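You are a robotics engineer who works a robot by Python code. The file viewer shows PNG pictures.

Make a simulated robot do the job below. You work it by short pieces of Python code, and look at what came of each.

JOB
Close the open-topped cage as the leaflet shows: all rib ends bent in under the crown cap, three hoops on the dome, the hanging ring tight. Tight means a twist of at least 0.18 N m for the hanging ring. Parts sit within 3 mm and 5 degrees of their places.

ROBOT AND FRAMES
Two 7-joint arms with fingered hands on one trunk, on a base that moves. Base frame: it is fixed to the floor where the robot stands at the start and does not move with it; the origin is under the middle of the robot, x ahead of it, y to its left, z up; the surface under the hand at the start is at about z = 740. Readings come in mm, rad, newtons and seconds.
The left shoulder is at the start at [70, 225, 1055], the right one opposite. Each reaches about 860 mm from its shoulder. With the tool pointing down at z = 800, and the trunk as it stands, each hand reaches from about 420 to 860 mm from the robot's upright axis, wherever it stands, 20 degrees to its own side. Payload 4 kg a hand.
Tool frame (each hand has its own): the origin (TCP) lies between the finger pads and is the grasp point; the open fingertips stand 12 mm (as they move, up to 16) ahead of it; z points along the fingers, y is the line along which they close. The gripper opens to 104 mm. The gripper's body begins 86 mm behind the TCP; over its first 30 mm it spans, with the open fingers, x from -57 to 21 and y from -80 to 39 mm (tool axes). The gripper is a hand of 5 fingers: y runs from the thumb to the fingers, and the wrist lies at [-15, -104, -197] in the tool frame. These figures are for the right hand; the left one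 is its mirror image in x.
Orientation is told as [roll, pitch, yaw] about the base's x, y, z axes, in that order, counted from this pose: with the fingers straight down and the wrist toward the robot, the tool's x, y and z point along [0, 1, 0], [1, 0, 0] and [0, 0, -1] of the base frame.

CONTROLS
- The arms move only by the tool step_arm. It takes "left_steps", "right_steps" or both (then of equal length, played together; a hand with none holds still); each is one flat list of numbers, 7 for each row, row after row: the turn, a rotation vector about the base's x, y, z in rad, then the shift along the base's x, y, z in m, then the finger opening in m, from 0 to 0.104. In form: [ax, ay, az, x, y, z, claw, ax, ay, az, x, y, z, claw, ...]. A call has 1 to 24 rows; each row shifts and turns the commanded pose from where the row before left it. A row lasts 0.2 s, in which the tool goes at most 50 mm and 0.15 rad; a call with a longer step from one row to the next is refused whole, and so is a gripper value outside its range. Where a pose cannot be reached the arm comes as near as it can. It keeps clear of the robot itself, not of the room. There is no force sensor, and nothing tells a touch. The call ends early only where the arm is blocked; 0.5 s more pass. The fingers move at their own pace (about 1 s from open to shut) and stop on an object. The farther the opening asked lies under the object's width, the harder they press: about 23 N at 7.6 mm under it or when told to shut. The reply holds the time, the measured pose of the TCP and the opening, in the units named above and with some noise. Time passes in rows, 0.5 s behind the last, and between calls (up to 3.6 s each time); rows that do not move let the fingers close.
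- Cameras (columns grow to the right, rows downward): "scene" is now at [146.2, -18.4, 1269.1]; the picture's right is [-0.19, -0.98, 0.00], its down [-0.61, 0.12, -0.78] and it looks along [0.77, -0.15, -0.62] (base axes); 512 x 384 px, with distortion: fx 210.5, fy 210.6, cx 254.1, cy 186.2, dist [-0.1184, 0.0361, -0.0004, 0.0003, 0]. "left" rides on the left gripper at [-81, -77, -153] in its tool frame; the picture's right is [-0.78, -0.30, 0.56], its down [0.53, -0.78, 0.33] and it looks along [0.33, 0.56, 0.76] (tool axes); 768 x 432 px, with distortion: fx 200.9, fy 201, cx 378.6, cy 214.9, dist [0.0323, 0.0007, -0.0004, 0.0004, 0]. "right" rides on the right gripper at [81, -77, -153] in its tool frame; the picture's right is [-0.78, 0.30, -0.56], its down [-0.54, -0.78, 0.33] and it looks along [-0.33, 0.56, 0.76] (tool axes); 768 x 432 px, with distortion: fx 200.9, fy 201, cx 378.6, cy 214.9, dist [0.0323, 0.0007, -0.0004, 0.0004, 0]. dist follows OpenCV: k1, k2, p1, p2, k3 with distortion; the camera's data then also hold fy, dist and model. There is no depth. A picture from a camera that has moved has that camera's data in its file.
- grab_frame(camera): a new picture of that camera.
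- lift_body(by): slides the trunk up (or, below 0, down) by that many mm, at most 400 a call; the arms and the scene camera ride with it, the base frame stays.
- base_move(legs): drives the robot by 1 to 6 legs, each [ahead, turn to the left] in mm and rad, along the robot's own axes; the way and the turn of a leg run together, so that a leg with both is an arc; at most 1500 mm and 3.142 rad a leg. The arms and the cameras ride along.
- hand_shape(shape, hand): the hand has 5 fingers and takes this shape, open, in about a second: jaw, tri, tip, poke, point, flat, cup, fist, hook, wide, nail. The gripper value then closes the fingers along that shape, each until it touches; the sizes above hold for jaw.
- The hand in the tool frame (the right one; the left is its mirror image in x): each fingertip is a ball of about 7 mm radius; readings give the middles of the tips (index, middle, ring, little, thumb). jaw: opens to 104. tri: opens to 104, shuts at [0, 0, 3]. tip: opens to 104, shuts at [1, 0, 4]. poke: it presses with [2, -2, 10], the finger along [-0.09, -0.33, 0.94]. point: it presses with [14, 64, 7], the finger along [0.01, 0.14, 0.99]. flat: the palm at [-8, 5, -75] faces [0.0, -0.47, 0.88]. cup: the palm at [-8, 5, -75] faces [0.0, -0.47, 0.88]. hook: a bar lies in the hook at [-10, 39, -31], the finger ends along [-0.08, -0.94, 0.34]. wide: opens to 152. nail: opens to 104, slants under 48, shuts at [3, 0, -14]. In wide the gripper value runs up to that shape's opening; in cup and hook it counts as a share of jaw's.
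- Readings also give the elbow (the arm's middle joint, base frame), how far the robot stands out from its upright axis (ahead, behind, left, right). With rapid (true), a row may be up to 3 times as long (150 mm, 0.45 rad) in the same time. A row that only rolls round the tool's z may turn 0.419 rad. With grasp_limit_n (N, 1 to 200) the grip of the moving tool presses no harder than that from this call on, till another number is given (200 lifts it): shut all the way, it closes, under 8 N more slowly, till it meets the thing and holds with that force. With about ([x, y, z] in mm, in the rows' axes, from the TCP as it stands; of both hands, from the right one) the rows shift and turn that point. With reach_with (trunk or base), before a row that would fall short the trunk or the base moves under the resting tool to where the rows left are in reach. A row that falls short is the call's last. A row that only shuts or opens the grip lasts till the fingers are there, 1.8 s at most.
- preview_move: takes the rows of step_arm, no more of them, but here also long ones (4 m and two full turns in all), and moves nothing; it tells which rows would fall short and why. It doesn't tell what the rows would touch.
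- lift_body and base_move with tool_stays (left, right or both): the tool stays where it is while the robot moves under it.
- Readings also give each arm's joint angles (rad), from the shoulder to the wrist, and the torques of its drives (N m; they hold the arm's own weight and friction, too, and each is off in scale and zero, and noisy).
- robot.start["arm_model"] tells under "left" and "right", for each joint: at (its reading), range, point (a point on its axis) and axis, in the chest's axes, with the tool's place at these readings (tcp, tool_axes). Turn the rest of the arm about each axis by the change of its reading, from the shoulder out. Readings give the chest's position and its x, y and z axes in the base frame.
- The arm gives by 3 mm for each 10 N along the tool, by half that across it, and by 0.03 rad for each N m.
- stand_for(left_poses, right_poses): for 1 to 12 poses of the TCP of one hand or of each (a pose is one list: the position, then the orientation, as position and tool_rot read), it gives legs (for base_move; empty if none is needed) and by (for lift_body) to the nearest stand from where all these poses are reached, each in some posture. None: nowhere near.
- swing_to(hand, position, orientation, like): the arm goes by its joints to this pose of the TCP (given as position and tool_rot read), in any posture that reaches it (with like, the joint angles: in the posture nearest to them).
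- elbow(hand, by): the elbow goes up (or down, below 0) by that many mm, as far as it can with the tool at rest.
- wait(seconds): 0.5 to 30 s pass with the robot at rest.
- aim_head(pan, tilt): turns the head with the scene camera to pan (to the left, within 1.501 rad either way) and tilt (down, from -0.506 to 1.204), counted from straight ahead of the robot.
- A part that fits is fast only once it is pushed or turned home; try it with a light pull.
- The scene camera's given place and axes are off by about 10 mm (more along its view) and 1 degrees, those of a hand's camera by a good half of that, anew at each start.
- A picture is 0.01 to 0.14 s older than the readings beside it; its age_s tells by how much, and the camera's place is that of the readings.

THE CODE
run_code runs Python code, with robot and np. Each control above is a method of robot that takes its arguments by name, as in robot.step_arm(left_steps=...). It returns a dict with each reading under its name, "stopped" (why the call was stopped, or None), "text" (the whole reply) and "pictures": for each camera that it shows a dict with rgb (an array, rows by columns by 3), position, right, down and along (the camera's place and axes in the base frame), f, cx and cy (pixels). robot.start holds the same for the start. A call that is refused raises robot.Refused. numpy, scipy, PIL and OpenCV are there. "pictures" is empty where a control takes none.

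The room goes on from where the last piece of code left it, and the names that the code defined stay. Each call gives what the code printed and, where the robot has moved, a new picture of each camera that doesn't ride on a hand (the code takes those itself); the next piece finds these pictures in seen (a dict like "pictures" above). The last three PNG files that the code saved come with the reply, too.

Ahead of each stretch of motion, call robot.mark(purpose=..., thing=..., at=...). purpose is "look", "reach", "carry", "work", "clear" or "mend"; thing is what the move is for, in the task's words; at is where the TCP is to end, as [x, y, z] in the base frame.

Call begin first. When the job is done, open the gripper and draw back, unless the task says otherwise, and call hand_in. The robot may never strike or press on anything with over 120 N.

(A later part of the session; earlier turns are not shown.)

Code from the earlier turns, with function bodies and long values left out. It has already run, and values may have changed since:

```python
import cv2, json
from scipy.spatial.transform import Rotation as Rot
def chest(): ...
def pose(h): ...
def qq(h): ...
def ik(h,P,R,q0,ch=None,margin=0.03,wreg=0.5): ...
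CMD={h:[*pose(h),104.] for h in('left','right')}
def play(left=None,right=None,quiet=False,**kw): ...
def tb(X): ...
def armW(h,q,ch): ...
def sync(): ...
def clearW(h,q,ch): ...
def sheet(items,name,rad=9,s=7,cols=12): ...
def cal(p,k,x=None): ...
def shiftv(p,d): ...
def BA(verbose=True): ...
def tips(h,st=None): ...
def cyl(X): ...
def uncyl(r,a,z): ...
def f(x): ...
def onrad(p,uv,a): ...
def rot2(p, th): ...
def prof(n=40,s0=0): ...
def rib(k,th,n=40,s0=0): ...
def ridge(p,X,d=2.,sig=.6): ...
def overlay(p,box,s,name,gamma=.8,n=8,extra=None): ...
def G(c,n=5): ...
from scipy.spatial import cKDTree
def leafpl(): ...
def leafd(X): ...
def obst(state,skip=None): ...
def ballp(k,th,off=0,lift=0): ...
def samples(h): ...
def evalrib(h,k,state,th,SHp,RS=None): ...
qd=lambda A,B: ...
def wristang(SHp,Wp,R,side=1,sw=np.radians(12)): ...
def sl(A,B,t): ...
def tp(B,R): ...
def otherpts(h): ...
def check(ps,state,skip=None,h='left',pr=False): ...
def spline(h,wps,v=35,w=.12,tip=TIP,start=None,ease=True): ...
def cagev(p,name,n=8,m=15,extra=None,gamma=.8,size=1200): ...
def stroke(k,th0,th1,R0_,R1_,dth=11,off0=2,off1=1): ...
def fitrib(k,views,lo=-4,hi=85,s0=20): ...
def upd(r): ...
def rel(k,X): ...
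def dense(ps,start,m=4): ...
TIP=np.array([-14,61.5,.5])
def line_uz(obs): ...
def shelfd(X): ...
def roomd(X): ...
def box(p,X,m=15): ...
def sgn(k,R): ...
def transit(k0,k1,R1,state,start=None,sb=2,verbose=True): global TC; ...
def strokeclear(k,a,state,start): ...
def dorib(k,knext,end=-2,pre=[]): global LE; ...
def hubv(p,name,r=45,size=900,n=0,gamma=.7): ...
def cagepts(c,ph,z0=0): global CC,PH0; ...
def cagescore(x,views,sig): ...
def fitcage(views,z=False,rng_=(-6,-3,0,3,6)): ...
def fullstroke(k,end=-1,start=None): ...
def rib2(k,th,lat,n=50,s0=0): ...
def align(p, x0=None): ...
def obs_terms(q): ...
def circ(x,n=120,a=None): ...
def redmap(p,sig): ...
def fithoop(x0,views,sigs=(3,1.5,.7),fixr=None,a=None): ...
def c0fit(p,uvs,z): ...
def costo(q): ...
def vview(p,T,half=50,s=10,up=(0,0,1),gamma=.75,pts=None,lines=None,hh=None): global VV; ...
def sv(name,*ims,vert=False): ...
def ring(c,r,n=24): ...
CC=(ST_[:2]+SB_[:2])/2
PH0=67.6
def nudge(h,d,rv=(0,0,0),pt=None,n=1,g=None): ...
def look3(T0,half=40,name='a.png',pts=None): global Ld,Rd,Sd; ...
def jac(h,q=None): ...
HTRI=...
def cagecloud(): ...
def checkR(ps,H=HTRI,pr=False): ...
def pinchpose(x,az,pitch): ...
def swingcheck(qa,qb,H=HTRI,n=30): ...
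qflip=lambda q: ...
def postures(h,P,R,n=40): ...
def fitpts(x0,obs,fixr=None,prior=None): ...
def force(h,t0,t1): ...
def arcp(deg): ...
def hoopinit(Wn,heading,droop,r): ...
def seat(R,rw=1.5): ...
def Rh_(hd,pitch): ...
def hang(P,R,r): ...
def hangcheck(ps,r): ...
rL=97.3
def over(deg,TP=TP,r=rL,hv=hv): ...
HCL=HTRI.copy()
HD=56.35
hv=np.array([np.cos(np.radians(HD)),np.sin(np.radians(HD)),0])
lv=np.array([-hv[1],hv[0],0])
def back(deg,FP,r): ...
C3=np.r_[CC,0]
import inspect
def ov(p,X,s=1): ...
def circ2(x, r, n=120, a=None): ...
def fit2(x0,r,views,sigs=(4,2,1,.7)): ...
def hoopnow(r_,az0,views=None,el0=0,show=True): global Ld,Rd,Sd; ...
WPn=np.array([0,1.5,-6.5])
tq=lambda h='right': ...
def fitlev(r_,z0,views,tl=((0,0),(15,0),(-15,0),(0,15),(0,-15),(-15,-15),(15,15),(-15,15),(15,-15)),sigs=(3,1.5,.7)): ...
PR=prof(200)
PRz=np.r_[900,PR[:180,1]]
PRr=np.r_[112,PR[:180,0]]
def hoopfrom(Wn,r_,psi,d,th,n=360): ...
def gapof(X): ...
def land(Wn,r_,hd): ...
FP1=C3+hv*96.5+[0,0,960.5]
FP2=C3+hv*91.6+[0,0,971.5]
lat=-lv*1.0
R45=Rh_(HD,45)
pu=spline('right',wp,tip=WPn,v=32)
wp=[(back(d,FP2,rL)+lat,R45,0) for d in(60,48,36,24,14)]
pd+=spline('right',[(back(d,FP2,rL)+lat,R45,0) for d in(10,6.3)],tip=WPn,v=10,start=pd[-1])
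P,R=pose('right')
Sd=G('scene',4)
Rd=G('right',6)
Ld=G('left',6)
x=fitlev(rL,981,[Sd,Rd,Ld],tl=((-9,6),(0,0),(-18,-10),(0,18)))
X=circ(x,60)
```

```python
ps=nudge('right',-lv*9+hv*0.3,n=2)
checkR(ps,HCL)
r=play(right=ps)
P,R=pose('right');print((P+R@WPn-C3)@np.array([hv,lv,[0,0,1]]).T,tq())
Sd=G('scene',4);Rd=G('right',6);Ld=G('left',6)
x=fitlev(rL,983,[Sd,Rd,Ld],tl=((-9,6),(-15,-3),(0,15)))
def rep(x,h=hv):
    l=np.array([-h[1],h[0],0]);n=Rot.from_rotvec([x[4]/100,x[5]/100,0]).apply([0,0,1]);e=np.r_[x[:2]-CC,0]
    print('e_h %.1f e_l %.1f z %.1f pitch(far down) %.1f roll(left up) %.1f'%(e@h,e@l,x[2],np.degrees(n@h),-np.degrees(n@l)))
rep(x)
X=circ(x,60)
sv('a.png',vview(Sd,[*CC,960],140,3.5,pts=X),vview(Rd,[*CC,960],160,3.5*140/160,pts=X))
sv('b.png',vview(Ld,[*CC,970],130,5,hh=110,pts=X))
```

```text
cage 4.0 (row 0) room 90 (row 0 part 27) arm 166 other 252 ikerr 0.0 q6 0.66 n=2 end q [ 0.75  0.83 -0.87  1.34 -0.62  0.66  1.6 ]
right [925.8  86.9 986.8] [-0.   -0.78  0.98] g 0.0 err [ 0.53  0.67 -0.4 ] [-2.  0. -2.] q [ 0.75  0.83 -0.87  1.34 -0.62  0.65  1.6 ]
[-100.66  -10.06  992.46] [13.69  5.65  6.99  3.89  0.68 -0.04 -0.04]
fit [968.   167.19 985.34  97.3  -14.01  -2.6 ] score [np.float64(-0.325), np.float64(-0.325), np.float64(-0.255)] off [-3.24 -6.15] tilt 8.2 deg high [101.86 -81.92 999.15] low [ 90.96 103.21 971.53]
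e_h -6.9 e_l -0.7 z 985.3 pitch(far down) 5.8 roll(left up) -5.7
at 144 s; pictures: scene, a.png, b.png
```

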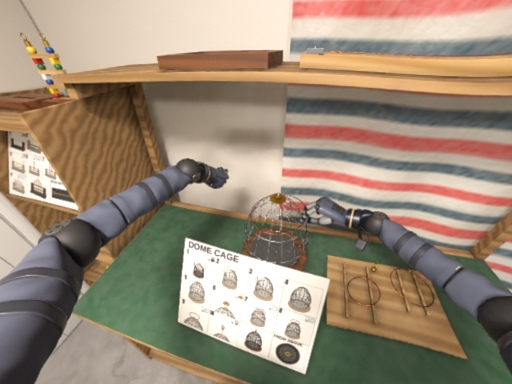

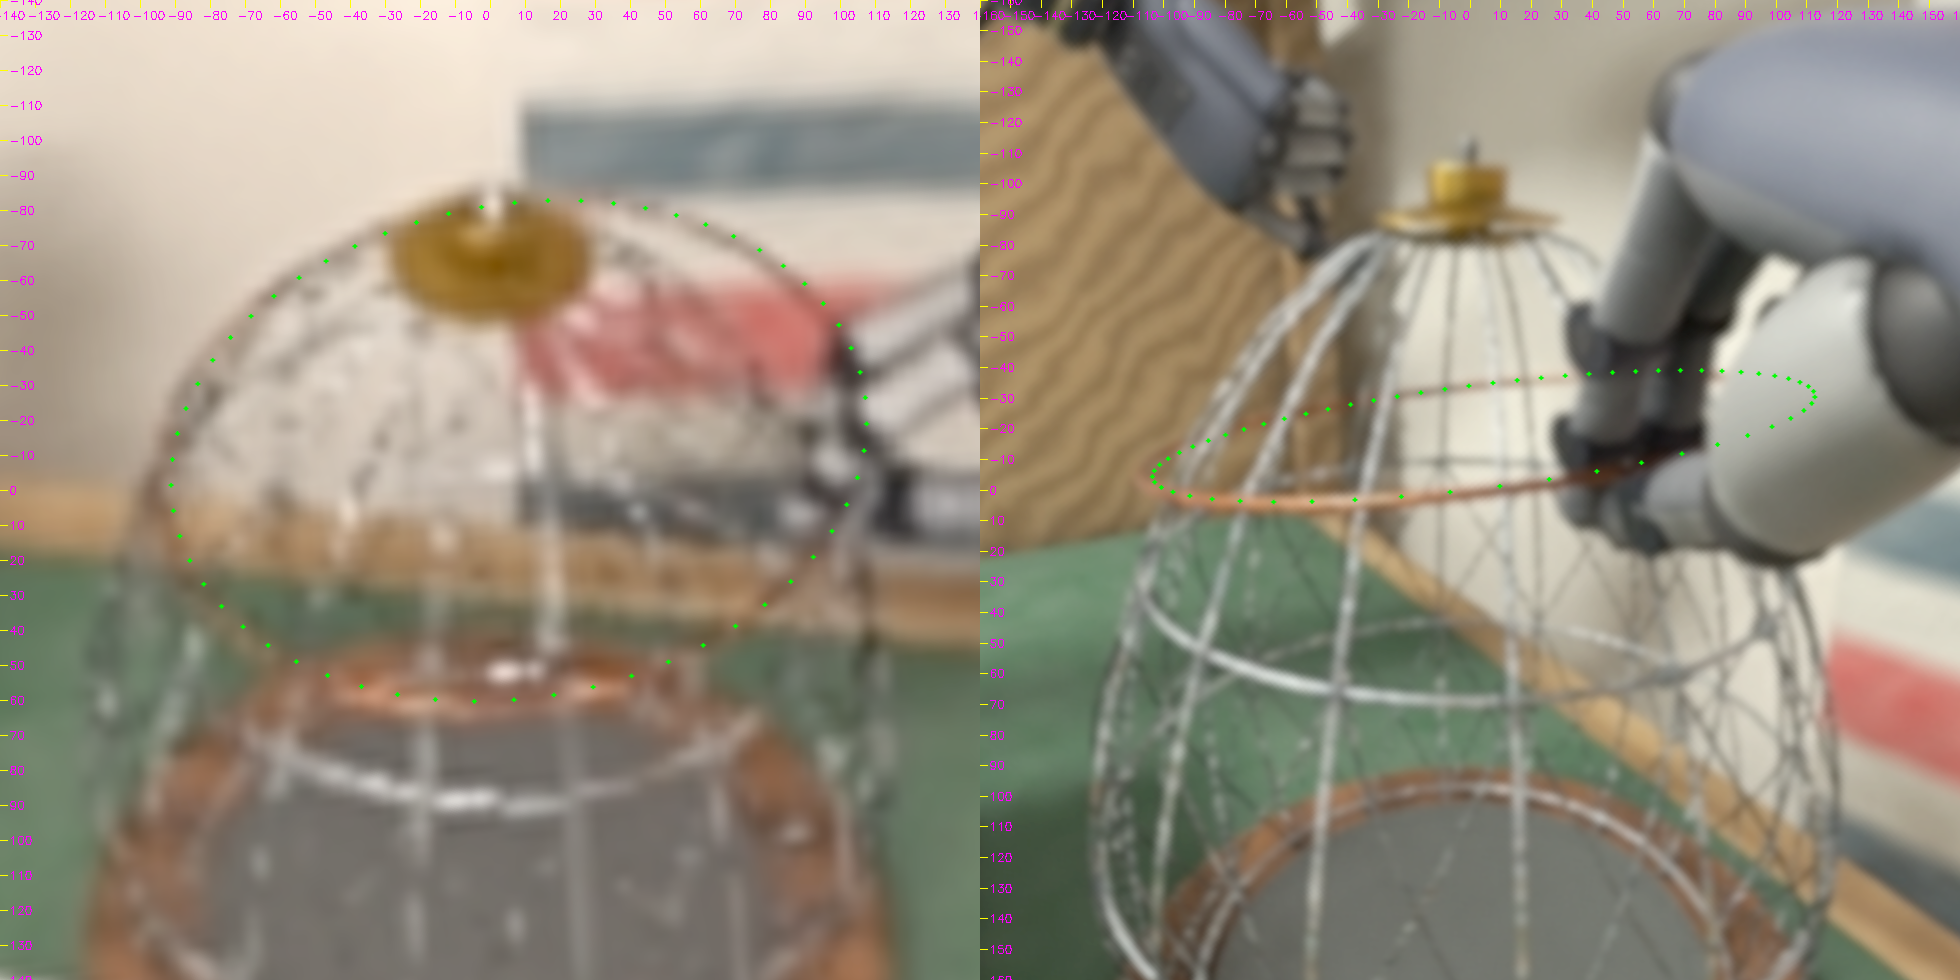

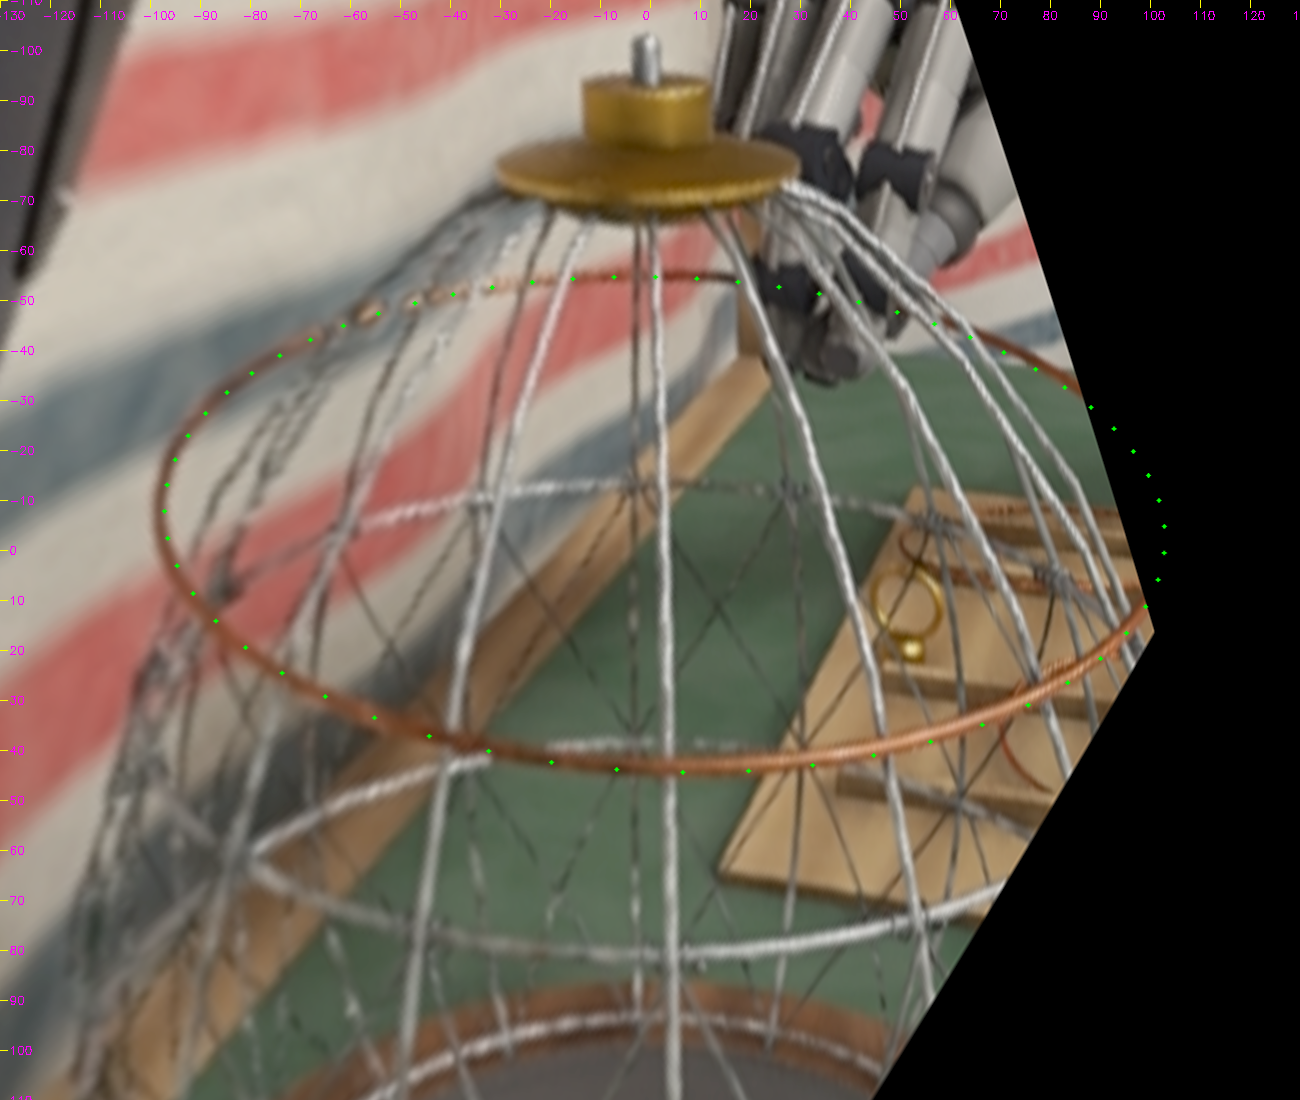

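```python
ps=nudge('right',lv*2.0,rv=hv*6.5,pt=WPn,n=2)
checkR(ps,HCL)
r=play(right=ps)
P,R=pose('right');print((P+R@WPn-C3)@np.array([hv,lv,[0,0,1]]).T,tq())
Sd=G('scene',4);Rd=G('right',6);Ld=G('left',6)
x=fitlev(rL,983,[Sd,Rd,Ld],tl=((-9,6),(-15,-3),(0,15)));rep(x)
X=circ(x,60)
sv('a.png',vview(Sd,[*CC,960],140,3.5,pts=X),vview(Rd,[*CC,960],160,3.5*140/160,pts=X))
sv('b.png',vview(Ld,[*CC,970],130,5,hh=110,pts=X))
```

```text
cage 3.3 (row 1) room 97 (row 0 part 27) arm 169 other 252 ikerr 0.0 q6 0.68 n=2 end q [ 0.77  0.82 -0.9   1.31 -0.59  0.68  1.69]
right [922.7  87.1 987.3] [ 0.16 -0.78  0.87] g 0.0 err [-0.37 -0.59  0.07] [ 3. -1. -4.] q [ 0.76  0.83 -0.89  1.31 -0.58  0.68  1.68]
[-102.24   -8.01  992.91] [13.31  5.65  7.02  3.93  0.72  0.13 -0.01]
fit [967.38 168.55 986.44  97.3   -9.83   5.43] score [np.float64(-0.33), np.float64(-0.33), np.float64(-0.261)] off [-3.86 -4.79] tilt 6.4 deg high [ 102.75 -119.59  997.34] low [ 90.63  61.67 975.54]
e_h -6.1 e_l 0.6 z 986.4 pitch(far down) 6.4 roll(left up) -0.5
at 145 s; pictures: scene, a.png, b.png
```

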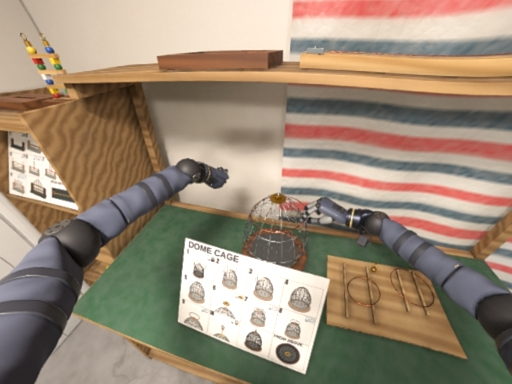

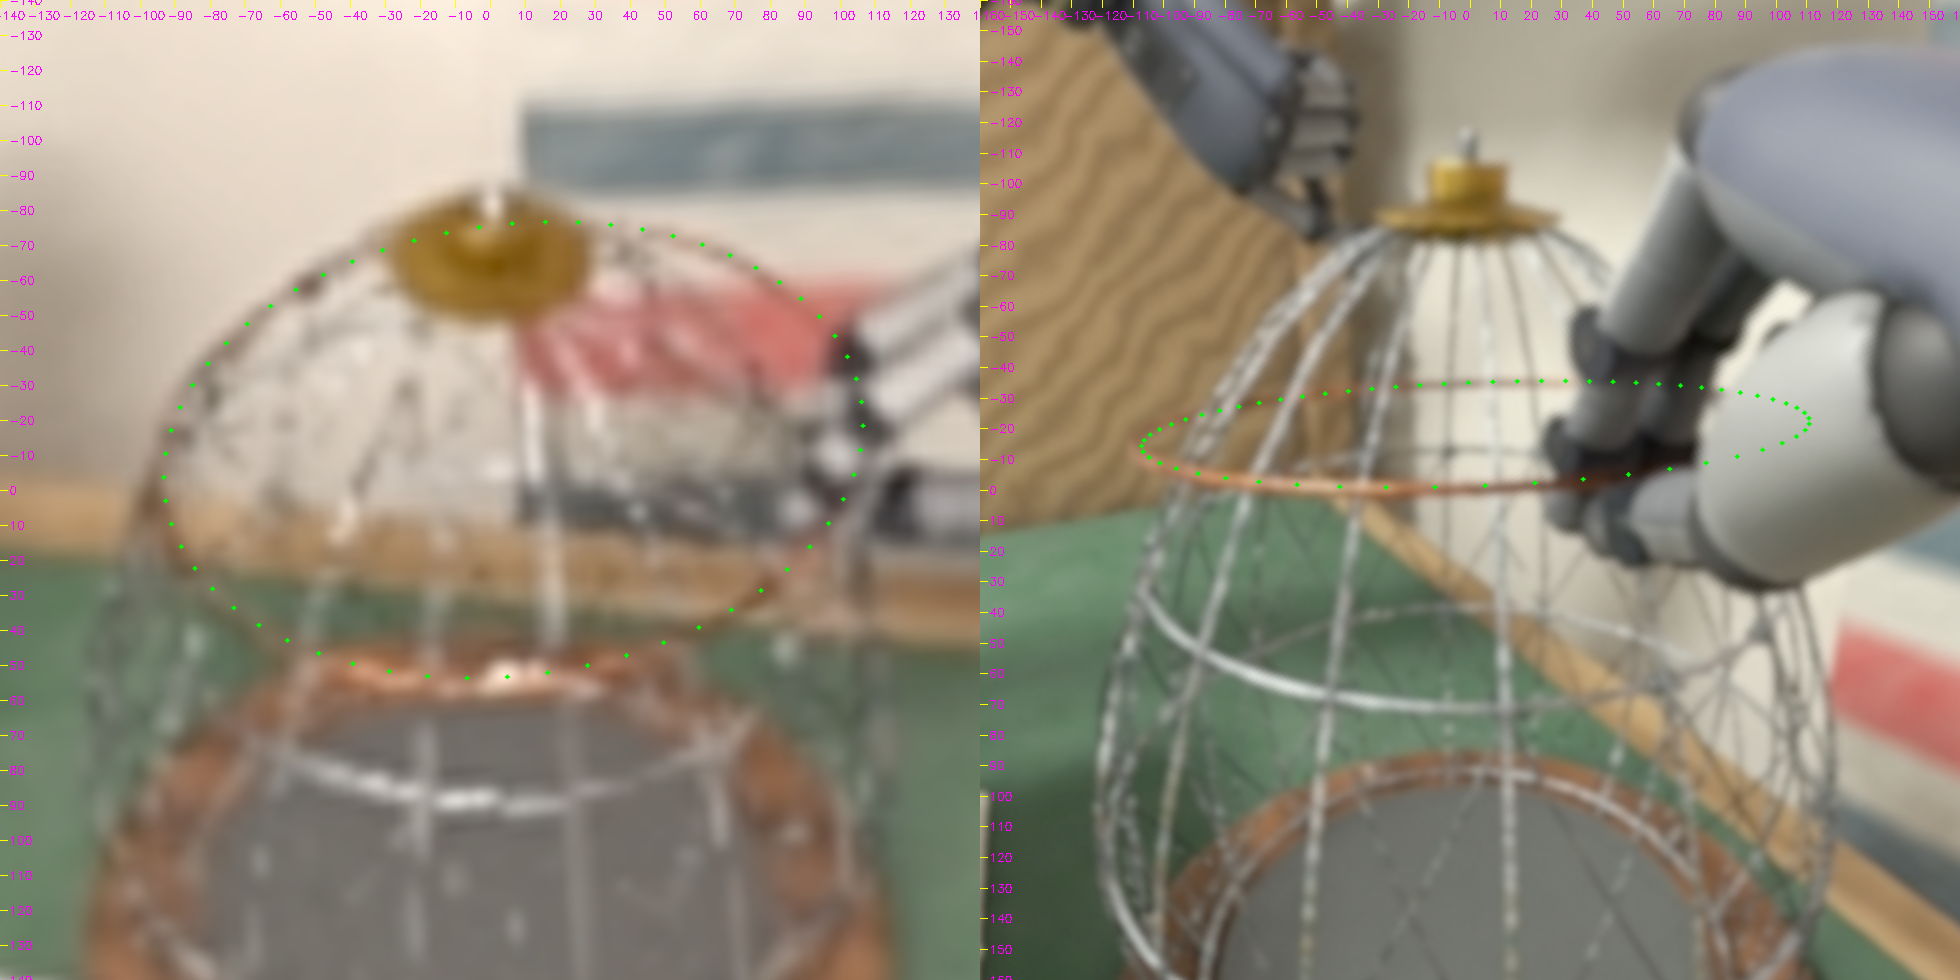

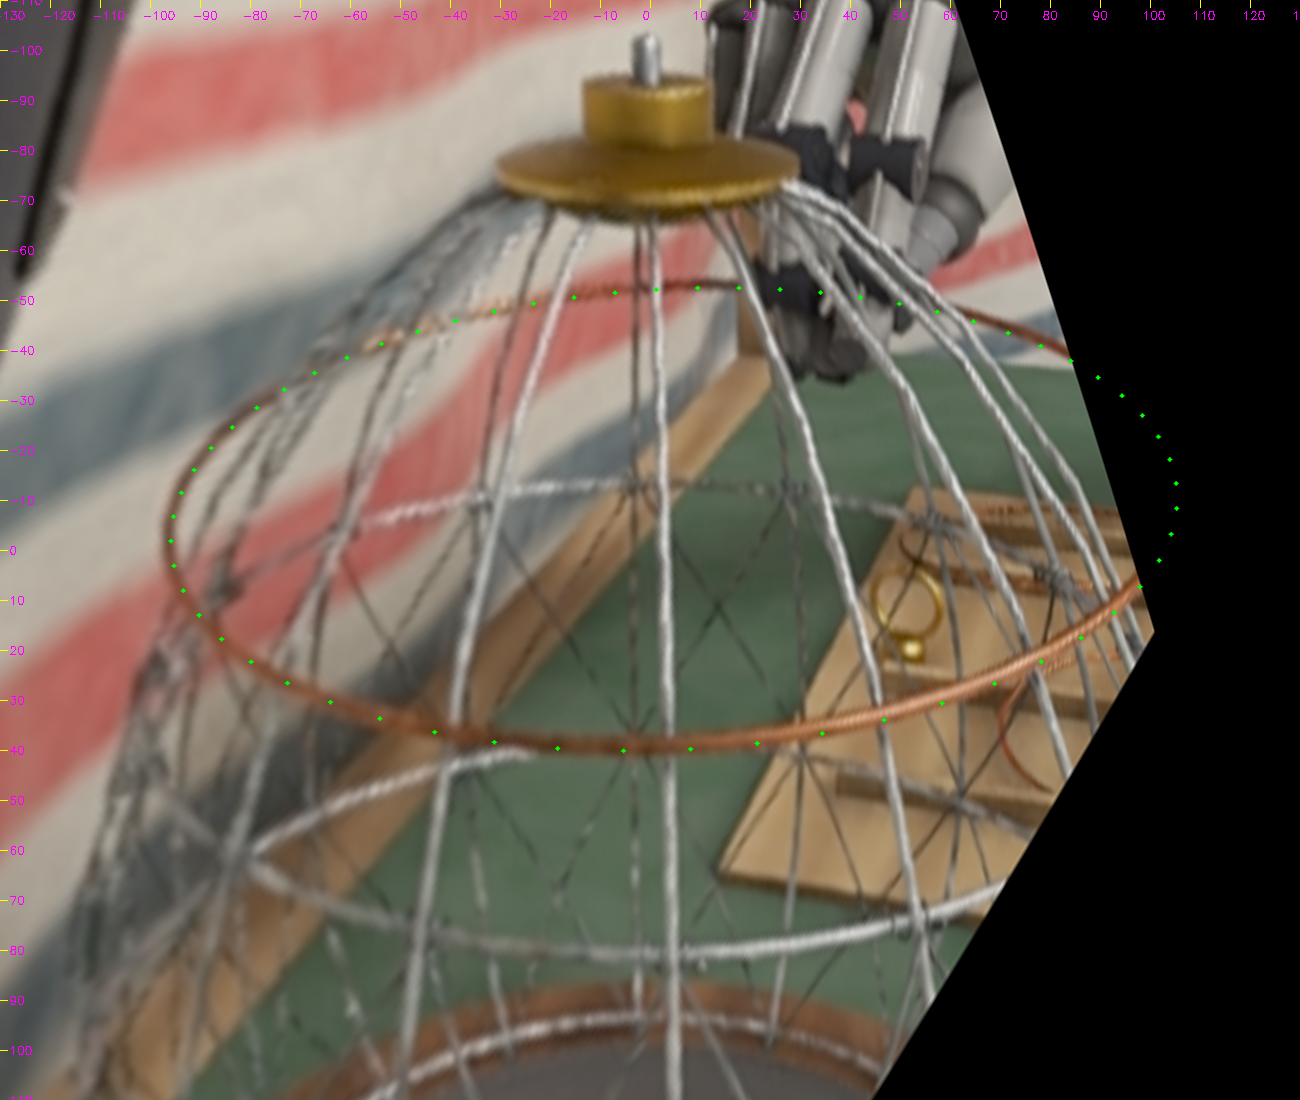

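```python
P,R,g=CMD['right']
robot.mark(purpose='clear',thing='large hoop',at=(P-hv*55+[0,0,15]).tolist())
y=R[:,1]
ps=[(P-y*8,R,22),(P-y*11-hv*4,R,30),(P-y*11-hv*22+[0,0,6],R,34),(P-y*11-hv*48+[0,0,22],R,34)]
checkR(ps,HTRI)
r=play(right=ps)
Sd=G('scene',6);Rd=G('right',6);Ld=G('left',6)
x=fitlev(rL,961,[Sd,Rd,Ld]);rep(x)
X=circ(x,60)
sv('a.png',vview(Sd,[*CC,960],140,3.5,pts=X),vview(Rd,[*CC,960],160,3.5*140/160,pts=X))
sv('b.png',vview(Ld,[*CC,970],130,5,hh=110,pts=X))
```

```text
cage 2.3 (row 0) room 100 (row 0 part 27) arm 172 other 253 ikerr 0.0 q6 0.73 n=4 end q [ 0.69  0.97 -0.83  1.4  -0.52  0.73  1.67]
right [ 890.9   40.7 1003.4] [ 0.16 -0.78  0.87] g 33.0 err [-0.53 -1.05  1.89] [ 2. -2. -3.] q [ 0.69  0.97 -0.83  1.41 -0.52  0.73  1.67]
fit [956.78 164.96 967.06  97.3   15.29 -24.06] score [np.float64(-0.393), np.float64(-0.319), np.float64(-0.317), np.float64(-0.287)] off [-14.47  -8.38] tilt 16.3 deg high [ 76.68  33.03 994.42] low [ 110.08 -147.87  939.7 ]
e_h -15.0 e_l 7.4 z 967.1 pitch(far down) -14.7 roll(left up) -6.5
at 147 s; pictures: scene, a.png, b.png
```

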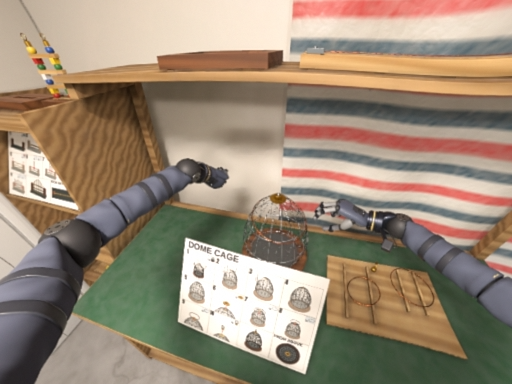

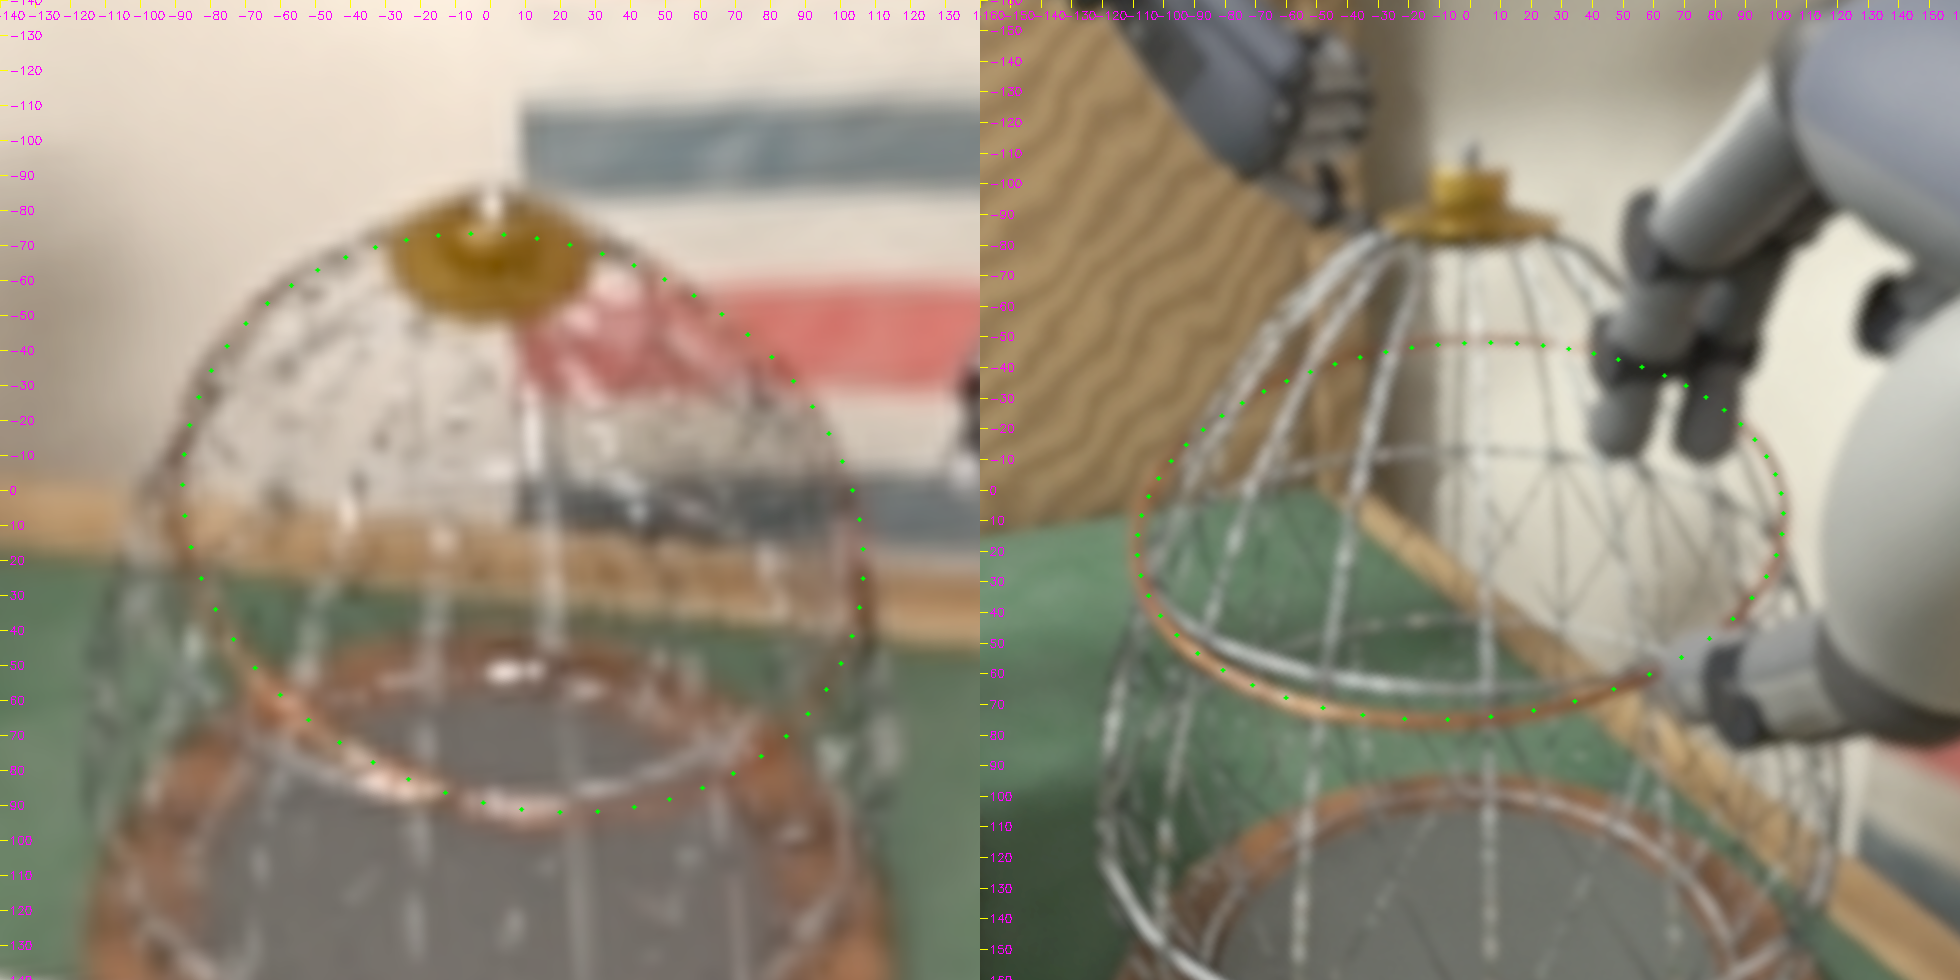

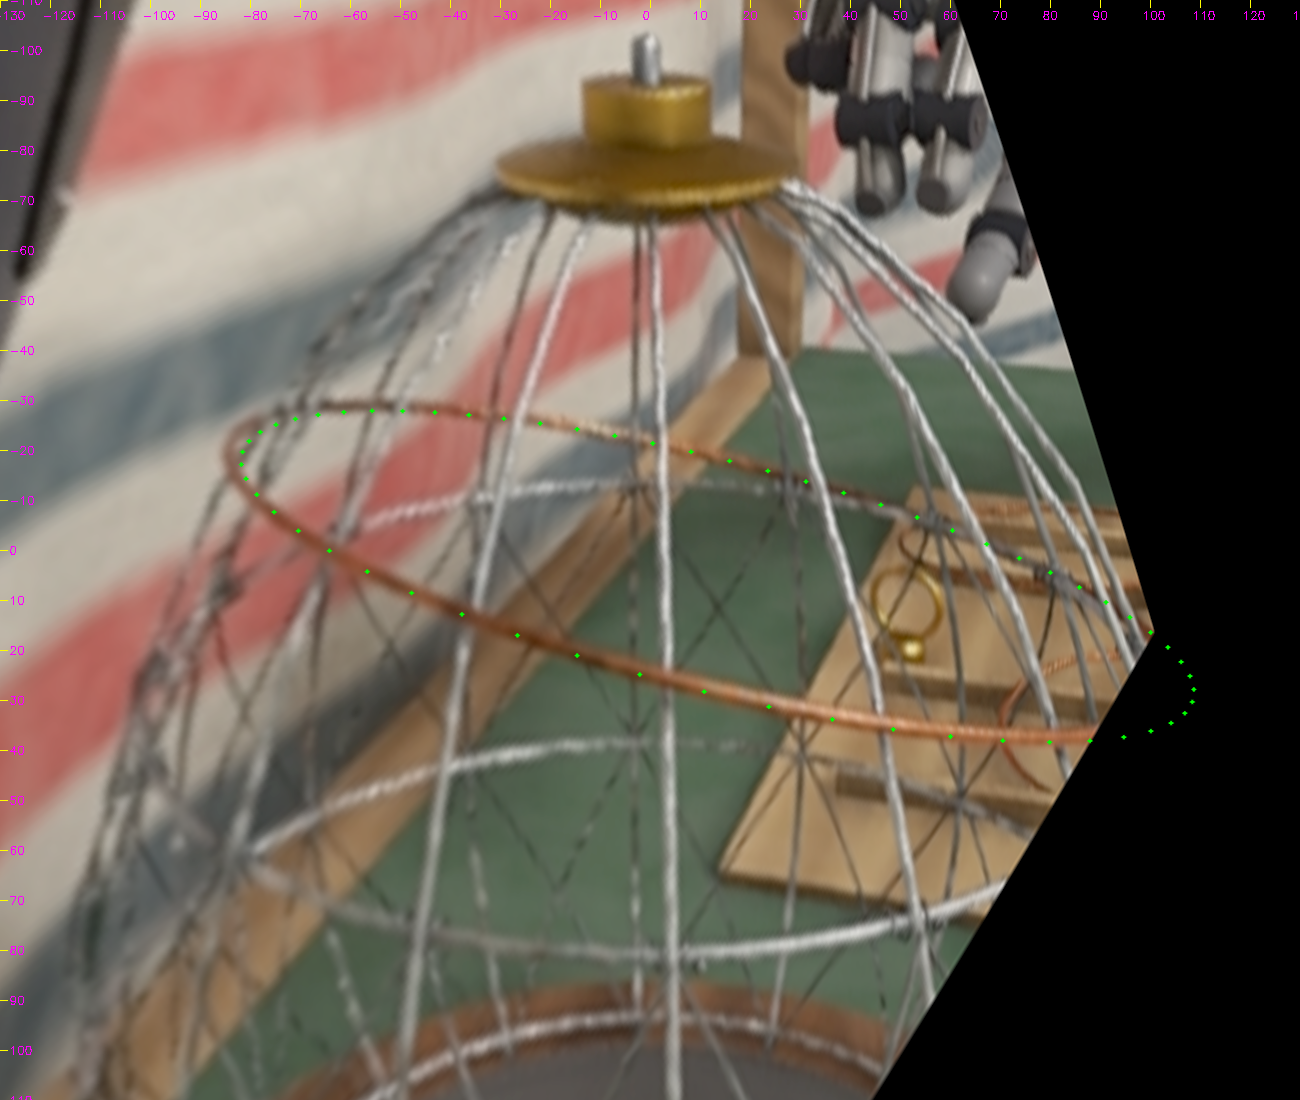

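```python
print(HTRI.round(1))
P,R=pose('right');T_=np.array(tips('right'));print((T_-P)@R)
print(tb(C3),tb(uncyl(110,212,940)))
Pl,Rl=pose('left');print(Rl.round(2),Pl+Rl@TIP,cyl(Pl+Rl@TIP))
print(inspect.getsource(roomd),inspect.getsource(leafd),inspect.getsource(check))
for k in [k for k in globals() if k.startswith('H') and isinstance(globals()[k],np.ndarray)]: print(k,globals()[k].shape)
sv('a.png',cv2.resize(Rd['rgb'][100:400,200:600],None,fx=3,fy=3,interpolation=cv2.INTER_CUBIC),);sv('b.png',vview(Sd,P,160,3))
```

```text
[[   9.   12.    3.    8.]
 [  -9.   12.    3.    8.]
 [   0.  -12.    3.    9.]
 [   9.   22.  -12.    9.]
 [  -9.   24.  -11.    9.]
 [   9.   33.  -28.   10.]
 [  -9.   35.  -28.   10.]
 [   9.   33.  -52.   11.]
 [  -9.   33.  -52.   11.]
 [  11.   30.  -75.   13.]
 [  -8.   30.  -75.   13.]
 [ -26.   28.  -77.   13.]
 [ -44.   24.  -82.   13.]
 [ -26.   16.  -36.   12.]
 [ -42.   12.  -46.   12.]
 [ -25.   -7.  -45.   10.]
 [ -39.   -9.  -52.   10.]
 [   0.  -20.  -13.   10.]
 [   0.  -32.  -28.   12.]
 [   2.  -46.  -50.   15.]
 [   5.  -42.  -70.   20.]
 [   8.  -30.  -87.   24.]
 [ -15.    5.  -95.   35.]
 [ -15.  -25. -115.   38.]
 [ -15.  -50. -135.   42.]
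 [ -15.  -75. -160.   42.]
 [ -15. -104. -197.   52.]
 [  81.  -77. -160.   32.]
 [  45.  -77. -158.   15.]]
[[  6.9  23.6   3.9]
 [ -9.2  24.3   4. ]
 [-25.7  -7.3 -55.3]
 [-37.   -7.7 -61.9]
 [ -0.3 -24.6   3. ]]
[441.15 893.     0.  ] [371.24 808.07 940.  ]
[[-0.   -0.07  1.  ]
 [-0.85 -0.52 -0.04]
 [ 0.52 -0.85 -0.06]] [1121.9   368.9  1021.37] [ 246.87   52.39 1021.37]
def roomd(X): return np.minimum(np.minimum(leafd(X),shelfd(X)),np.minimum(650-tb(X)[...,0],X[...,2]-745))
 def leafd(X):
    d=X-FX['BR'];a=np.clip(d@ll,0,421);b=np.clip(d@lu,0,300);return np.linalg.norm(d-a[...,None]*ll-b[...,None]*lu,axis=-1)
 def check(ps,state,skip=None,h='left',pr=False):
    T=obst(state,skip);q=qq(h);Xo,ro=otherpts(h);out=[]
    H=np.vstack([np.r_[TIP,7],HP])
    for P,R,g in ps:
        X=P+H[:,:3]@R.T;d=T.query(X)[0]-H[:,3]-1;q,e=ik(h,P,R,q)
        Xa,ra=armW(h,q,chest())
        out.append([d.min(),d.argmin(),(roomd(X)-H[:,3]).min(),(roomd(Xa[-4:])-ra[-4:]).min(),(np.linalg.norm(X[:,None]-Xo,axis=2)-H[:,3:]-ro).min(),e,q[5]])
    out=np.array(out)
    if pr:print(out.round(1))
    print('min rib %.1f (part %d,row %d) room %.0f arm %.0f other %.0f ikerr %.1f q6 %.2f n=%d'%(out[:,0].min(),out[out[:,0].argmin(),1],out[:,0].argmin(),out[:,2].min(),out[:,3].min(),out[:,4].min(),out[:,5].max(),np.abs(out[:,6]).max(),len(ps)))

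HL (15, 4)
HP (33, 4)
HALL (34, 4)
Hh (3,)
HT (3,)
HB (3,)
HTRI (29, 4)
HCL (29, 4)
at 147 s; pictures: a.png, b.png
```

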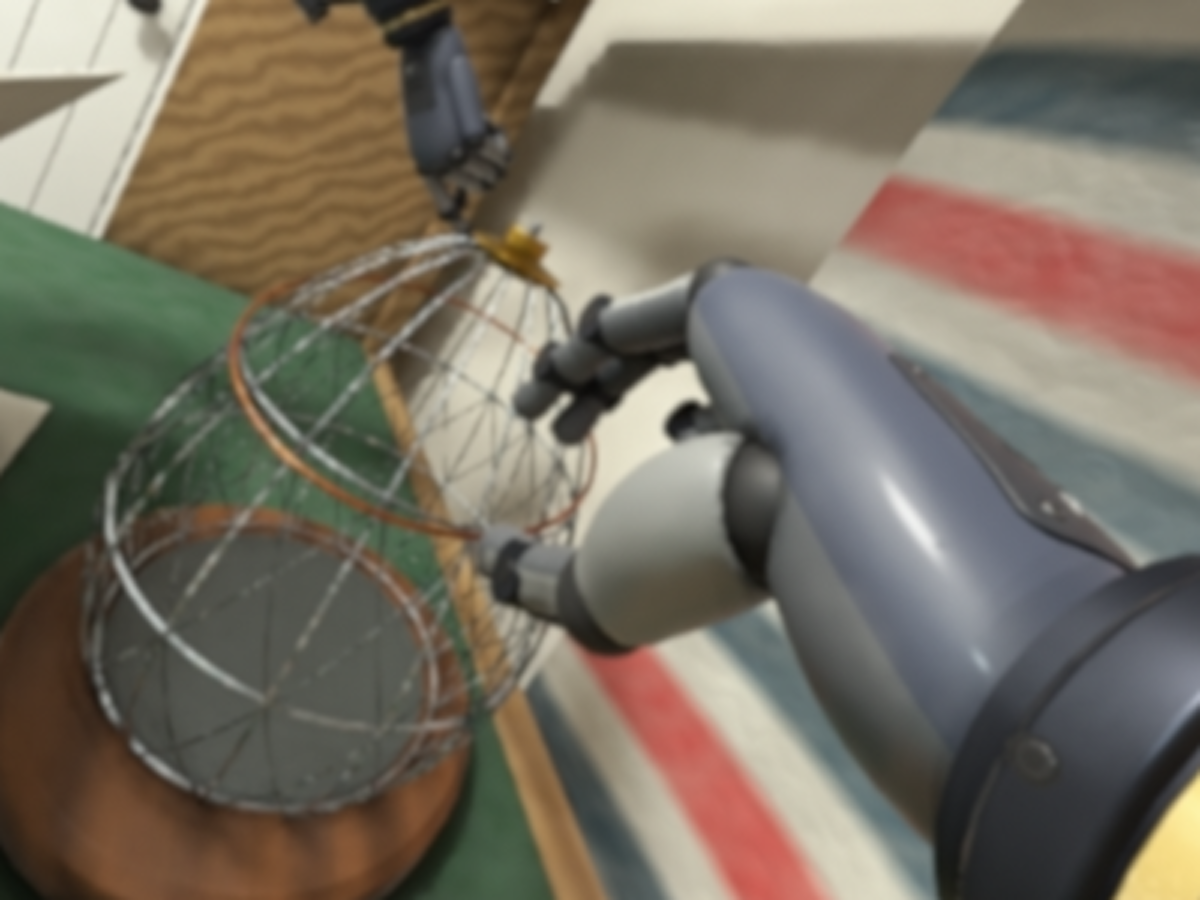

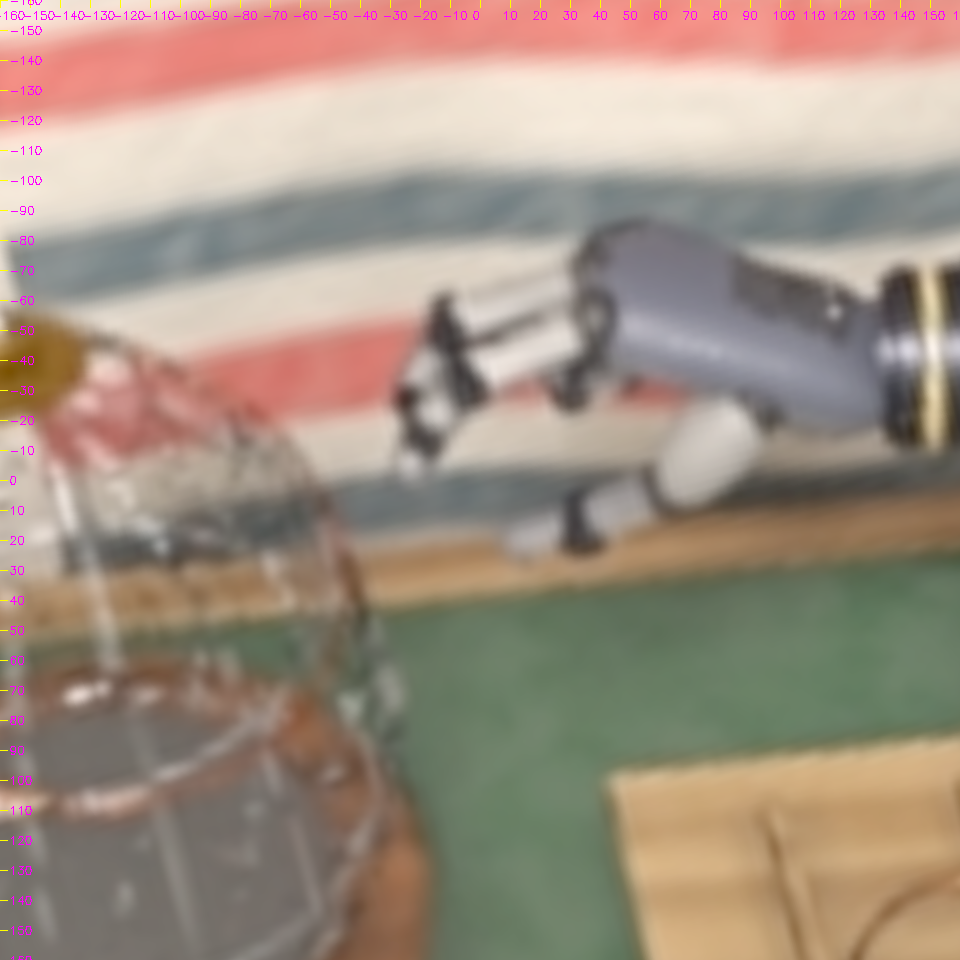

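```python
def Htri(g):
    H=HTRI.copy();y=g/2+7.5;d=y-12
    H[0:2,1]+=d;H[2,1]-=d;H[0,0]=7.5;H[0:3,3]=7.2
    H[3:5,1]+=d*.75;H[5:7,1]+=d*.45;H[7:9,1]+=d*.2
    H[17,1]-=d*.8;H[17,2]=-18;H[18,1]-=d*.5;H[18,2]=-34;H[19,1]-=d*.2
    return H
THB=np.array([0,-24.3,3.])
pth=[(124,928),(115,932.5),(111,942),(108.7,950),(104,955.3),(102.5,956.5)]
TT2=cKDTree(np.vstack([rib(k,0,200) for k in range(16)]+[uncyl(100,np.arange(0,360,.5),946)]+[uncyl(r_,PH0+22.5*np.arange(16),z_) for r_,z_ in zip(np.interp(np.arange(765,946,2),[765,820,860,900,946],[120,120,120,112,100]),np.arange(765,946,2))]))
H=Htri(34)
for hd in(34,45,56,65):
  for pitch in(60,70,80,90):
    Rr=Rh_(hd,pitch);q=qq('right');o=[]
    for r_,z_ in pth:
        Pp=uncyl(r_,213.85,z_)-Rr@THB;X=Pp+H[:,:3]@Rr.T;d=TT2.query(X)[0]-H[:,3]-1.3;q,e=ik('right',Pp,Rr,q);Xa,ra=armW('right',q,chest())
        o.append([d[2],np.delete(d,2).min(),(roomd(X)-H[:,3]).min(),(roomd(Xa[-4:])-ra[-4:]).min(),e])
    o=np.array(o);print(hd,pitch,'thumb %.1f rest %.1f room %.0f arm %.0f'%tuple(o.min(0)[:4]),'ik',o[:,4].max().round(1),q.round(2))
```

```text
34 60 thumb 1.1 rest -1.1 room -19 arm 87 ik 0.1 [ 0.23  0.65 -0.49  1.7  -0.29  0.18  0.98]
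34 70 thumb 1.1 rest 5.8 room -6 arm 87 ik 0.0 [ 0.19  0.59 -0.47  1.6   0.09  0.41  0.55]
34 80 thumb 1.0 rest 13.5 room 9 arm 83 ik 0.0 [ 0.18  0.5  -0.44  1.47  0.12  0.66  0.47]
34 90 thumb 1.0 rest 12.7 room 27 arm 70 ik 0.0 [ 0.16  0.29 -0.22  1.3  -0.17  0.92  0.61]
45 60 thumb 1.1 rest -1.7 room 4 arm 105 ik 0.0 [ 0.32  0.69 -0.53  1.57 -0.46  0.43  1.23]
45 70 thumb 1.1 rest 6.4 room 17 arm 106 ik 0.0 [ 0.28  0.61 -0.48  1.47 -0.21  0.61  0.93]
45 80 thumb 1.0 rest 12.8 room 31 arm 105 ik 0.0 [ 0.28  0.54 -0.48  1.33 -0.04  0.83  0.74]
45 90 thumb 1.0 rest 12.4 room 46 arm 81 ik 0.0 [ 0.28  0.39 -0.35  1.17 -0.13  1.07  0.75]
56 60 thumb 1.1 rest -0.5 room 39 arm 123 ik 0.0 [ 0.46  0.71 -0.62  1.41 -0.44  0.69  1.27]
56 70 thumb 1.1 rest 8.0 room 50 arm 122 ik 0.0 [ 0.4   0.6  -0.52  1.3  -0.33  0.86  1.11]
56 80 thumb 1.0 rest 12.7 room 62 arm 114 ik 0.0 [ 0.39  0.51 -0.47  1.16 -0.22  1.05  0.98]
56 90 thumb 1.0 rest 11.4 room 51 arm 85 ik 0.0 [ 0.41  0.41 -0.43  0.99 -0.16  1.26  0.9 ]
65 60 thumb 1.1 rest 1.9 room 67 arm 138 ik 0.0 [ 0.58  0.69 -0.71  1.25 -0.43  0.91  1.3 ]
65 70 thumb 1.1 rest 9.2 room 77 arm 137 ik 0.0 [ 0.53  0.61 -0.63  1.13 -0.31  1.06  1.16]
65 80 thumb 1.0 rest 11.9 room 87 arm 118 ik 0.0 [ 0.52  0.51 -0.56  0.98 -0.24  1.24  1.07]
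65 90 thumb 1.0 rest 10.2 room 51 arm 90 ik 0.0 [ 0.55  0.4  -0.52  0.78 -0.18  1.45  1.  ]
at 147 s; pictures: none, as the robot has not moved
```

```python
RT=Rh_(52,75);AZ=213.85
robot.mark(purpose='mend',thing='large hoop',at=(uncyl(104,AZ,956)-RT@THB).tolist())
P,R,g=CMD['right'];print(cyl(P+R@THB))
ps=spline('right',[(uncyl(150,225,950),sl(R,RT,.65),34),(uncyl(134,216,930),RT,34),(uncyl(122,AZ,928),RT,34)],tip=THB,v=25)
checkR(ps,Htri(34))
r=play(right=ps)
P,R=pose('right');T_=np.array(tips('right'));print(cyl(T_[4]),cyl(P+R@THB),tq())
Sd=G('scene',4);Rd=G('right',8);Ld=G('left',6)
x=fitlev(rL,967,[Sd,Rd,Ld],tl=((15,-24),(12,-20)));rep(x);X=circ(x,120)
T0=uncyl(108,AZ,942)
sv('a.png',vview(Rd,T0,50,9,pts=np.vstack([X,P+R@THB,uncyl(100,np.arange(180,250,3),946)])),vview(Sd,T0,50,9,pts=np.vstack([X,P+R@THB])))
sv('b.png',vview(Ld,[*CC,970],130,5,hh=110,pts=np.vstack([X,P+R@THB])))
```

```text
[ 168.88 -122.19  982.33]
cage 14.8 (row 6) room 57 (row 6 part 27) arm 128 other 267 ikerr 0.0 q6 0.95 n=7 end q [ 0.28  0.54 -0.43  1.25 -0.27  0.94  0.96]
right [872.  106.9 953.4] [ 0.   -1.31  0.9 ] g 33.0 err [-0.01 -1.16  1.15] [ 0.  0. -8.] q [ 0.28  0.55 -0.44  1.25 -0.25  0.94  0.94]
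[ 122.65 -145.58  928.86] [ 122.67 -145.72  929.15] [10.31  4.92  4.07  5.74  0.66  0.62 -0.01]
fit [957.42 165.78 967.17  97.3   15.42 -25.13] score [np.float64(-0.31), np.float64(-0.273)] off [-13.82  -7.56] tilt 16.9 deg high [ 77.37  32.07 995.44] low [ 108.84 -148.91  938.89]
e_h -14.0 e_l 7.3 z 967.2 pitch(far down) -15.1 roll(left up) -7.0
at 148 s; pictures: scene, a.png, b.png
```

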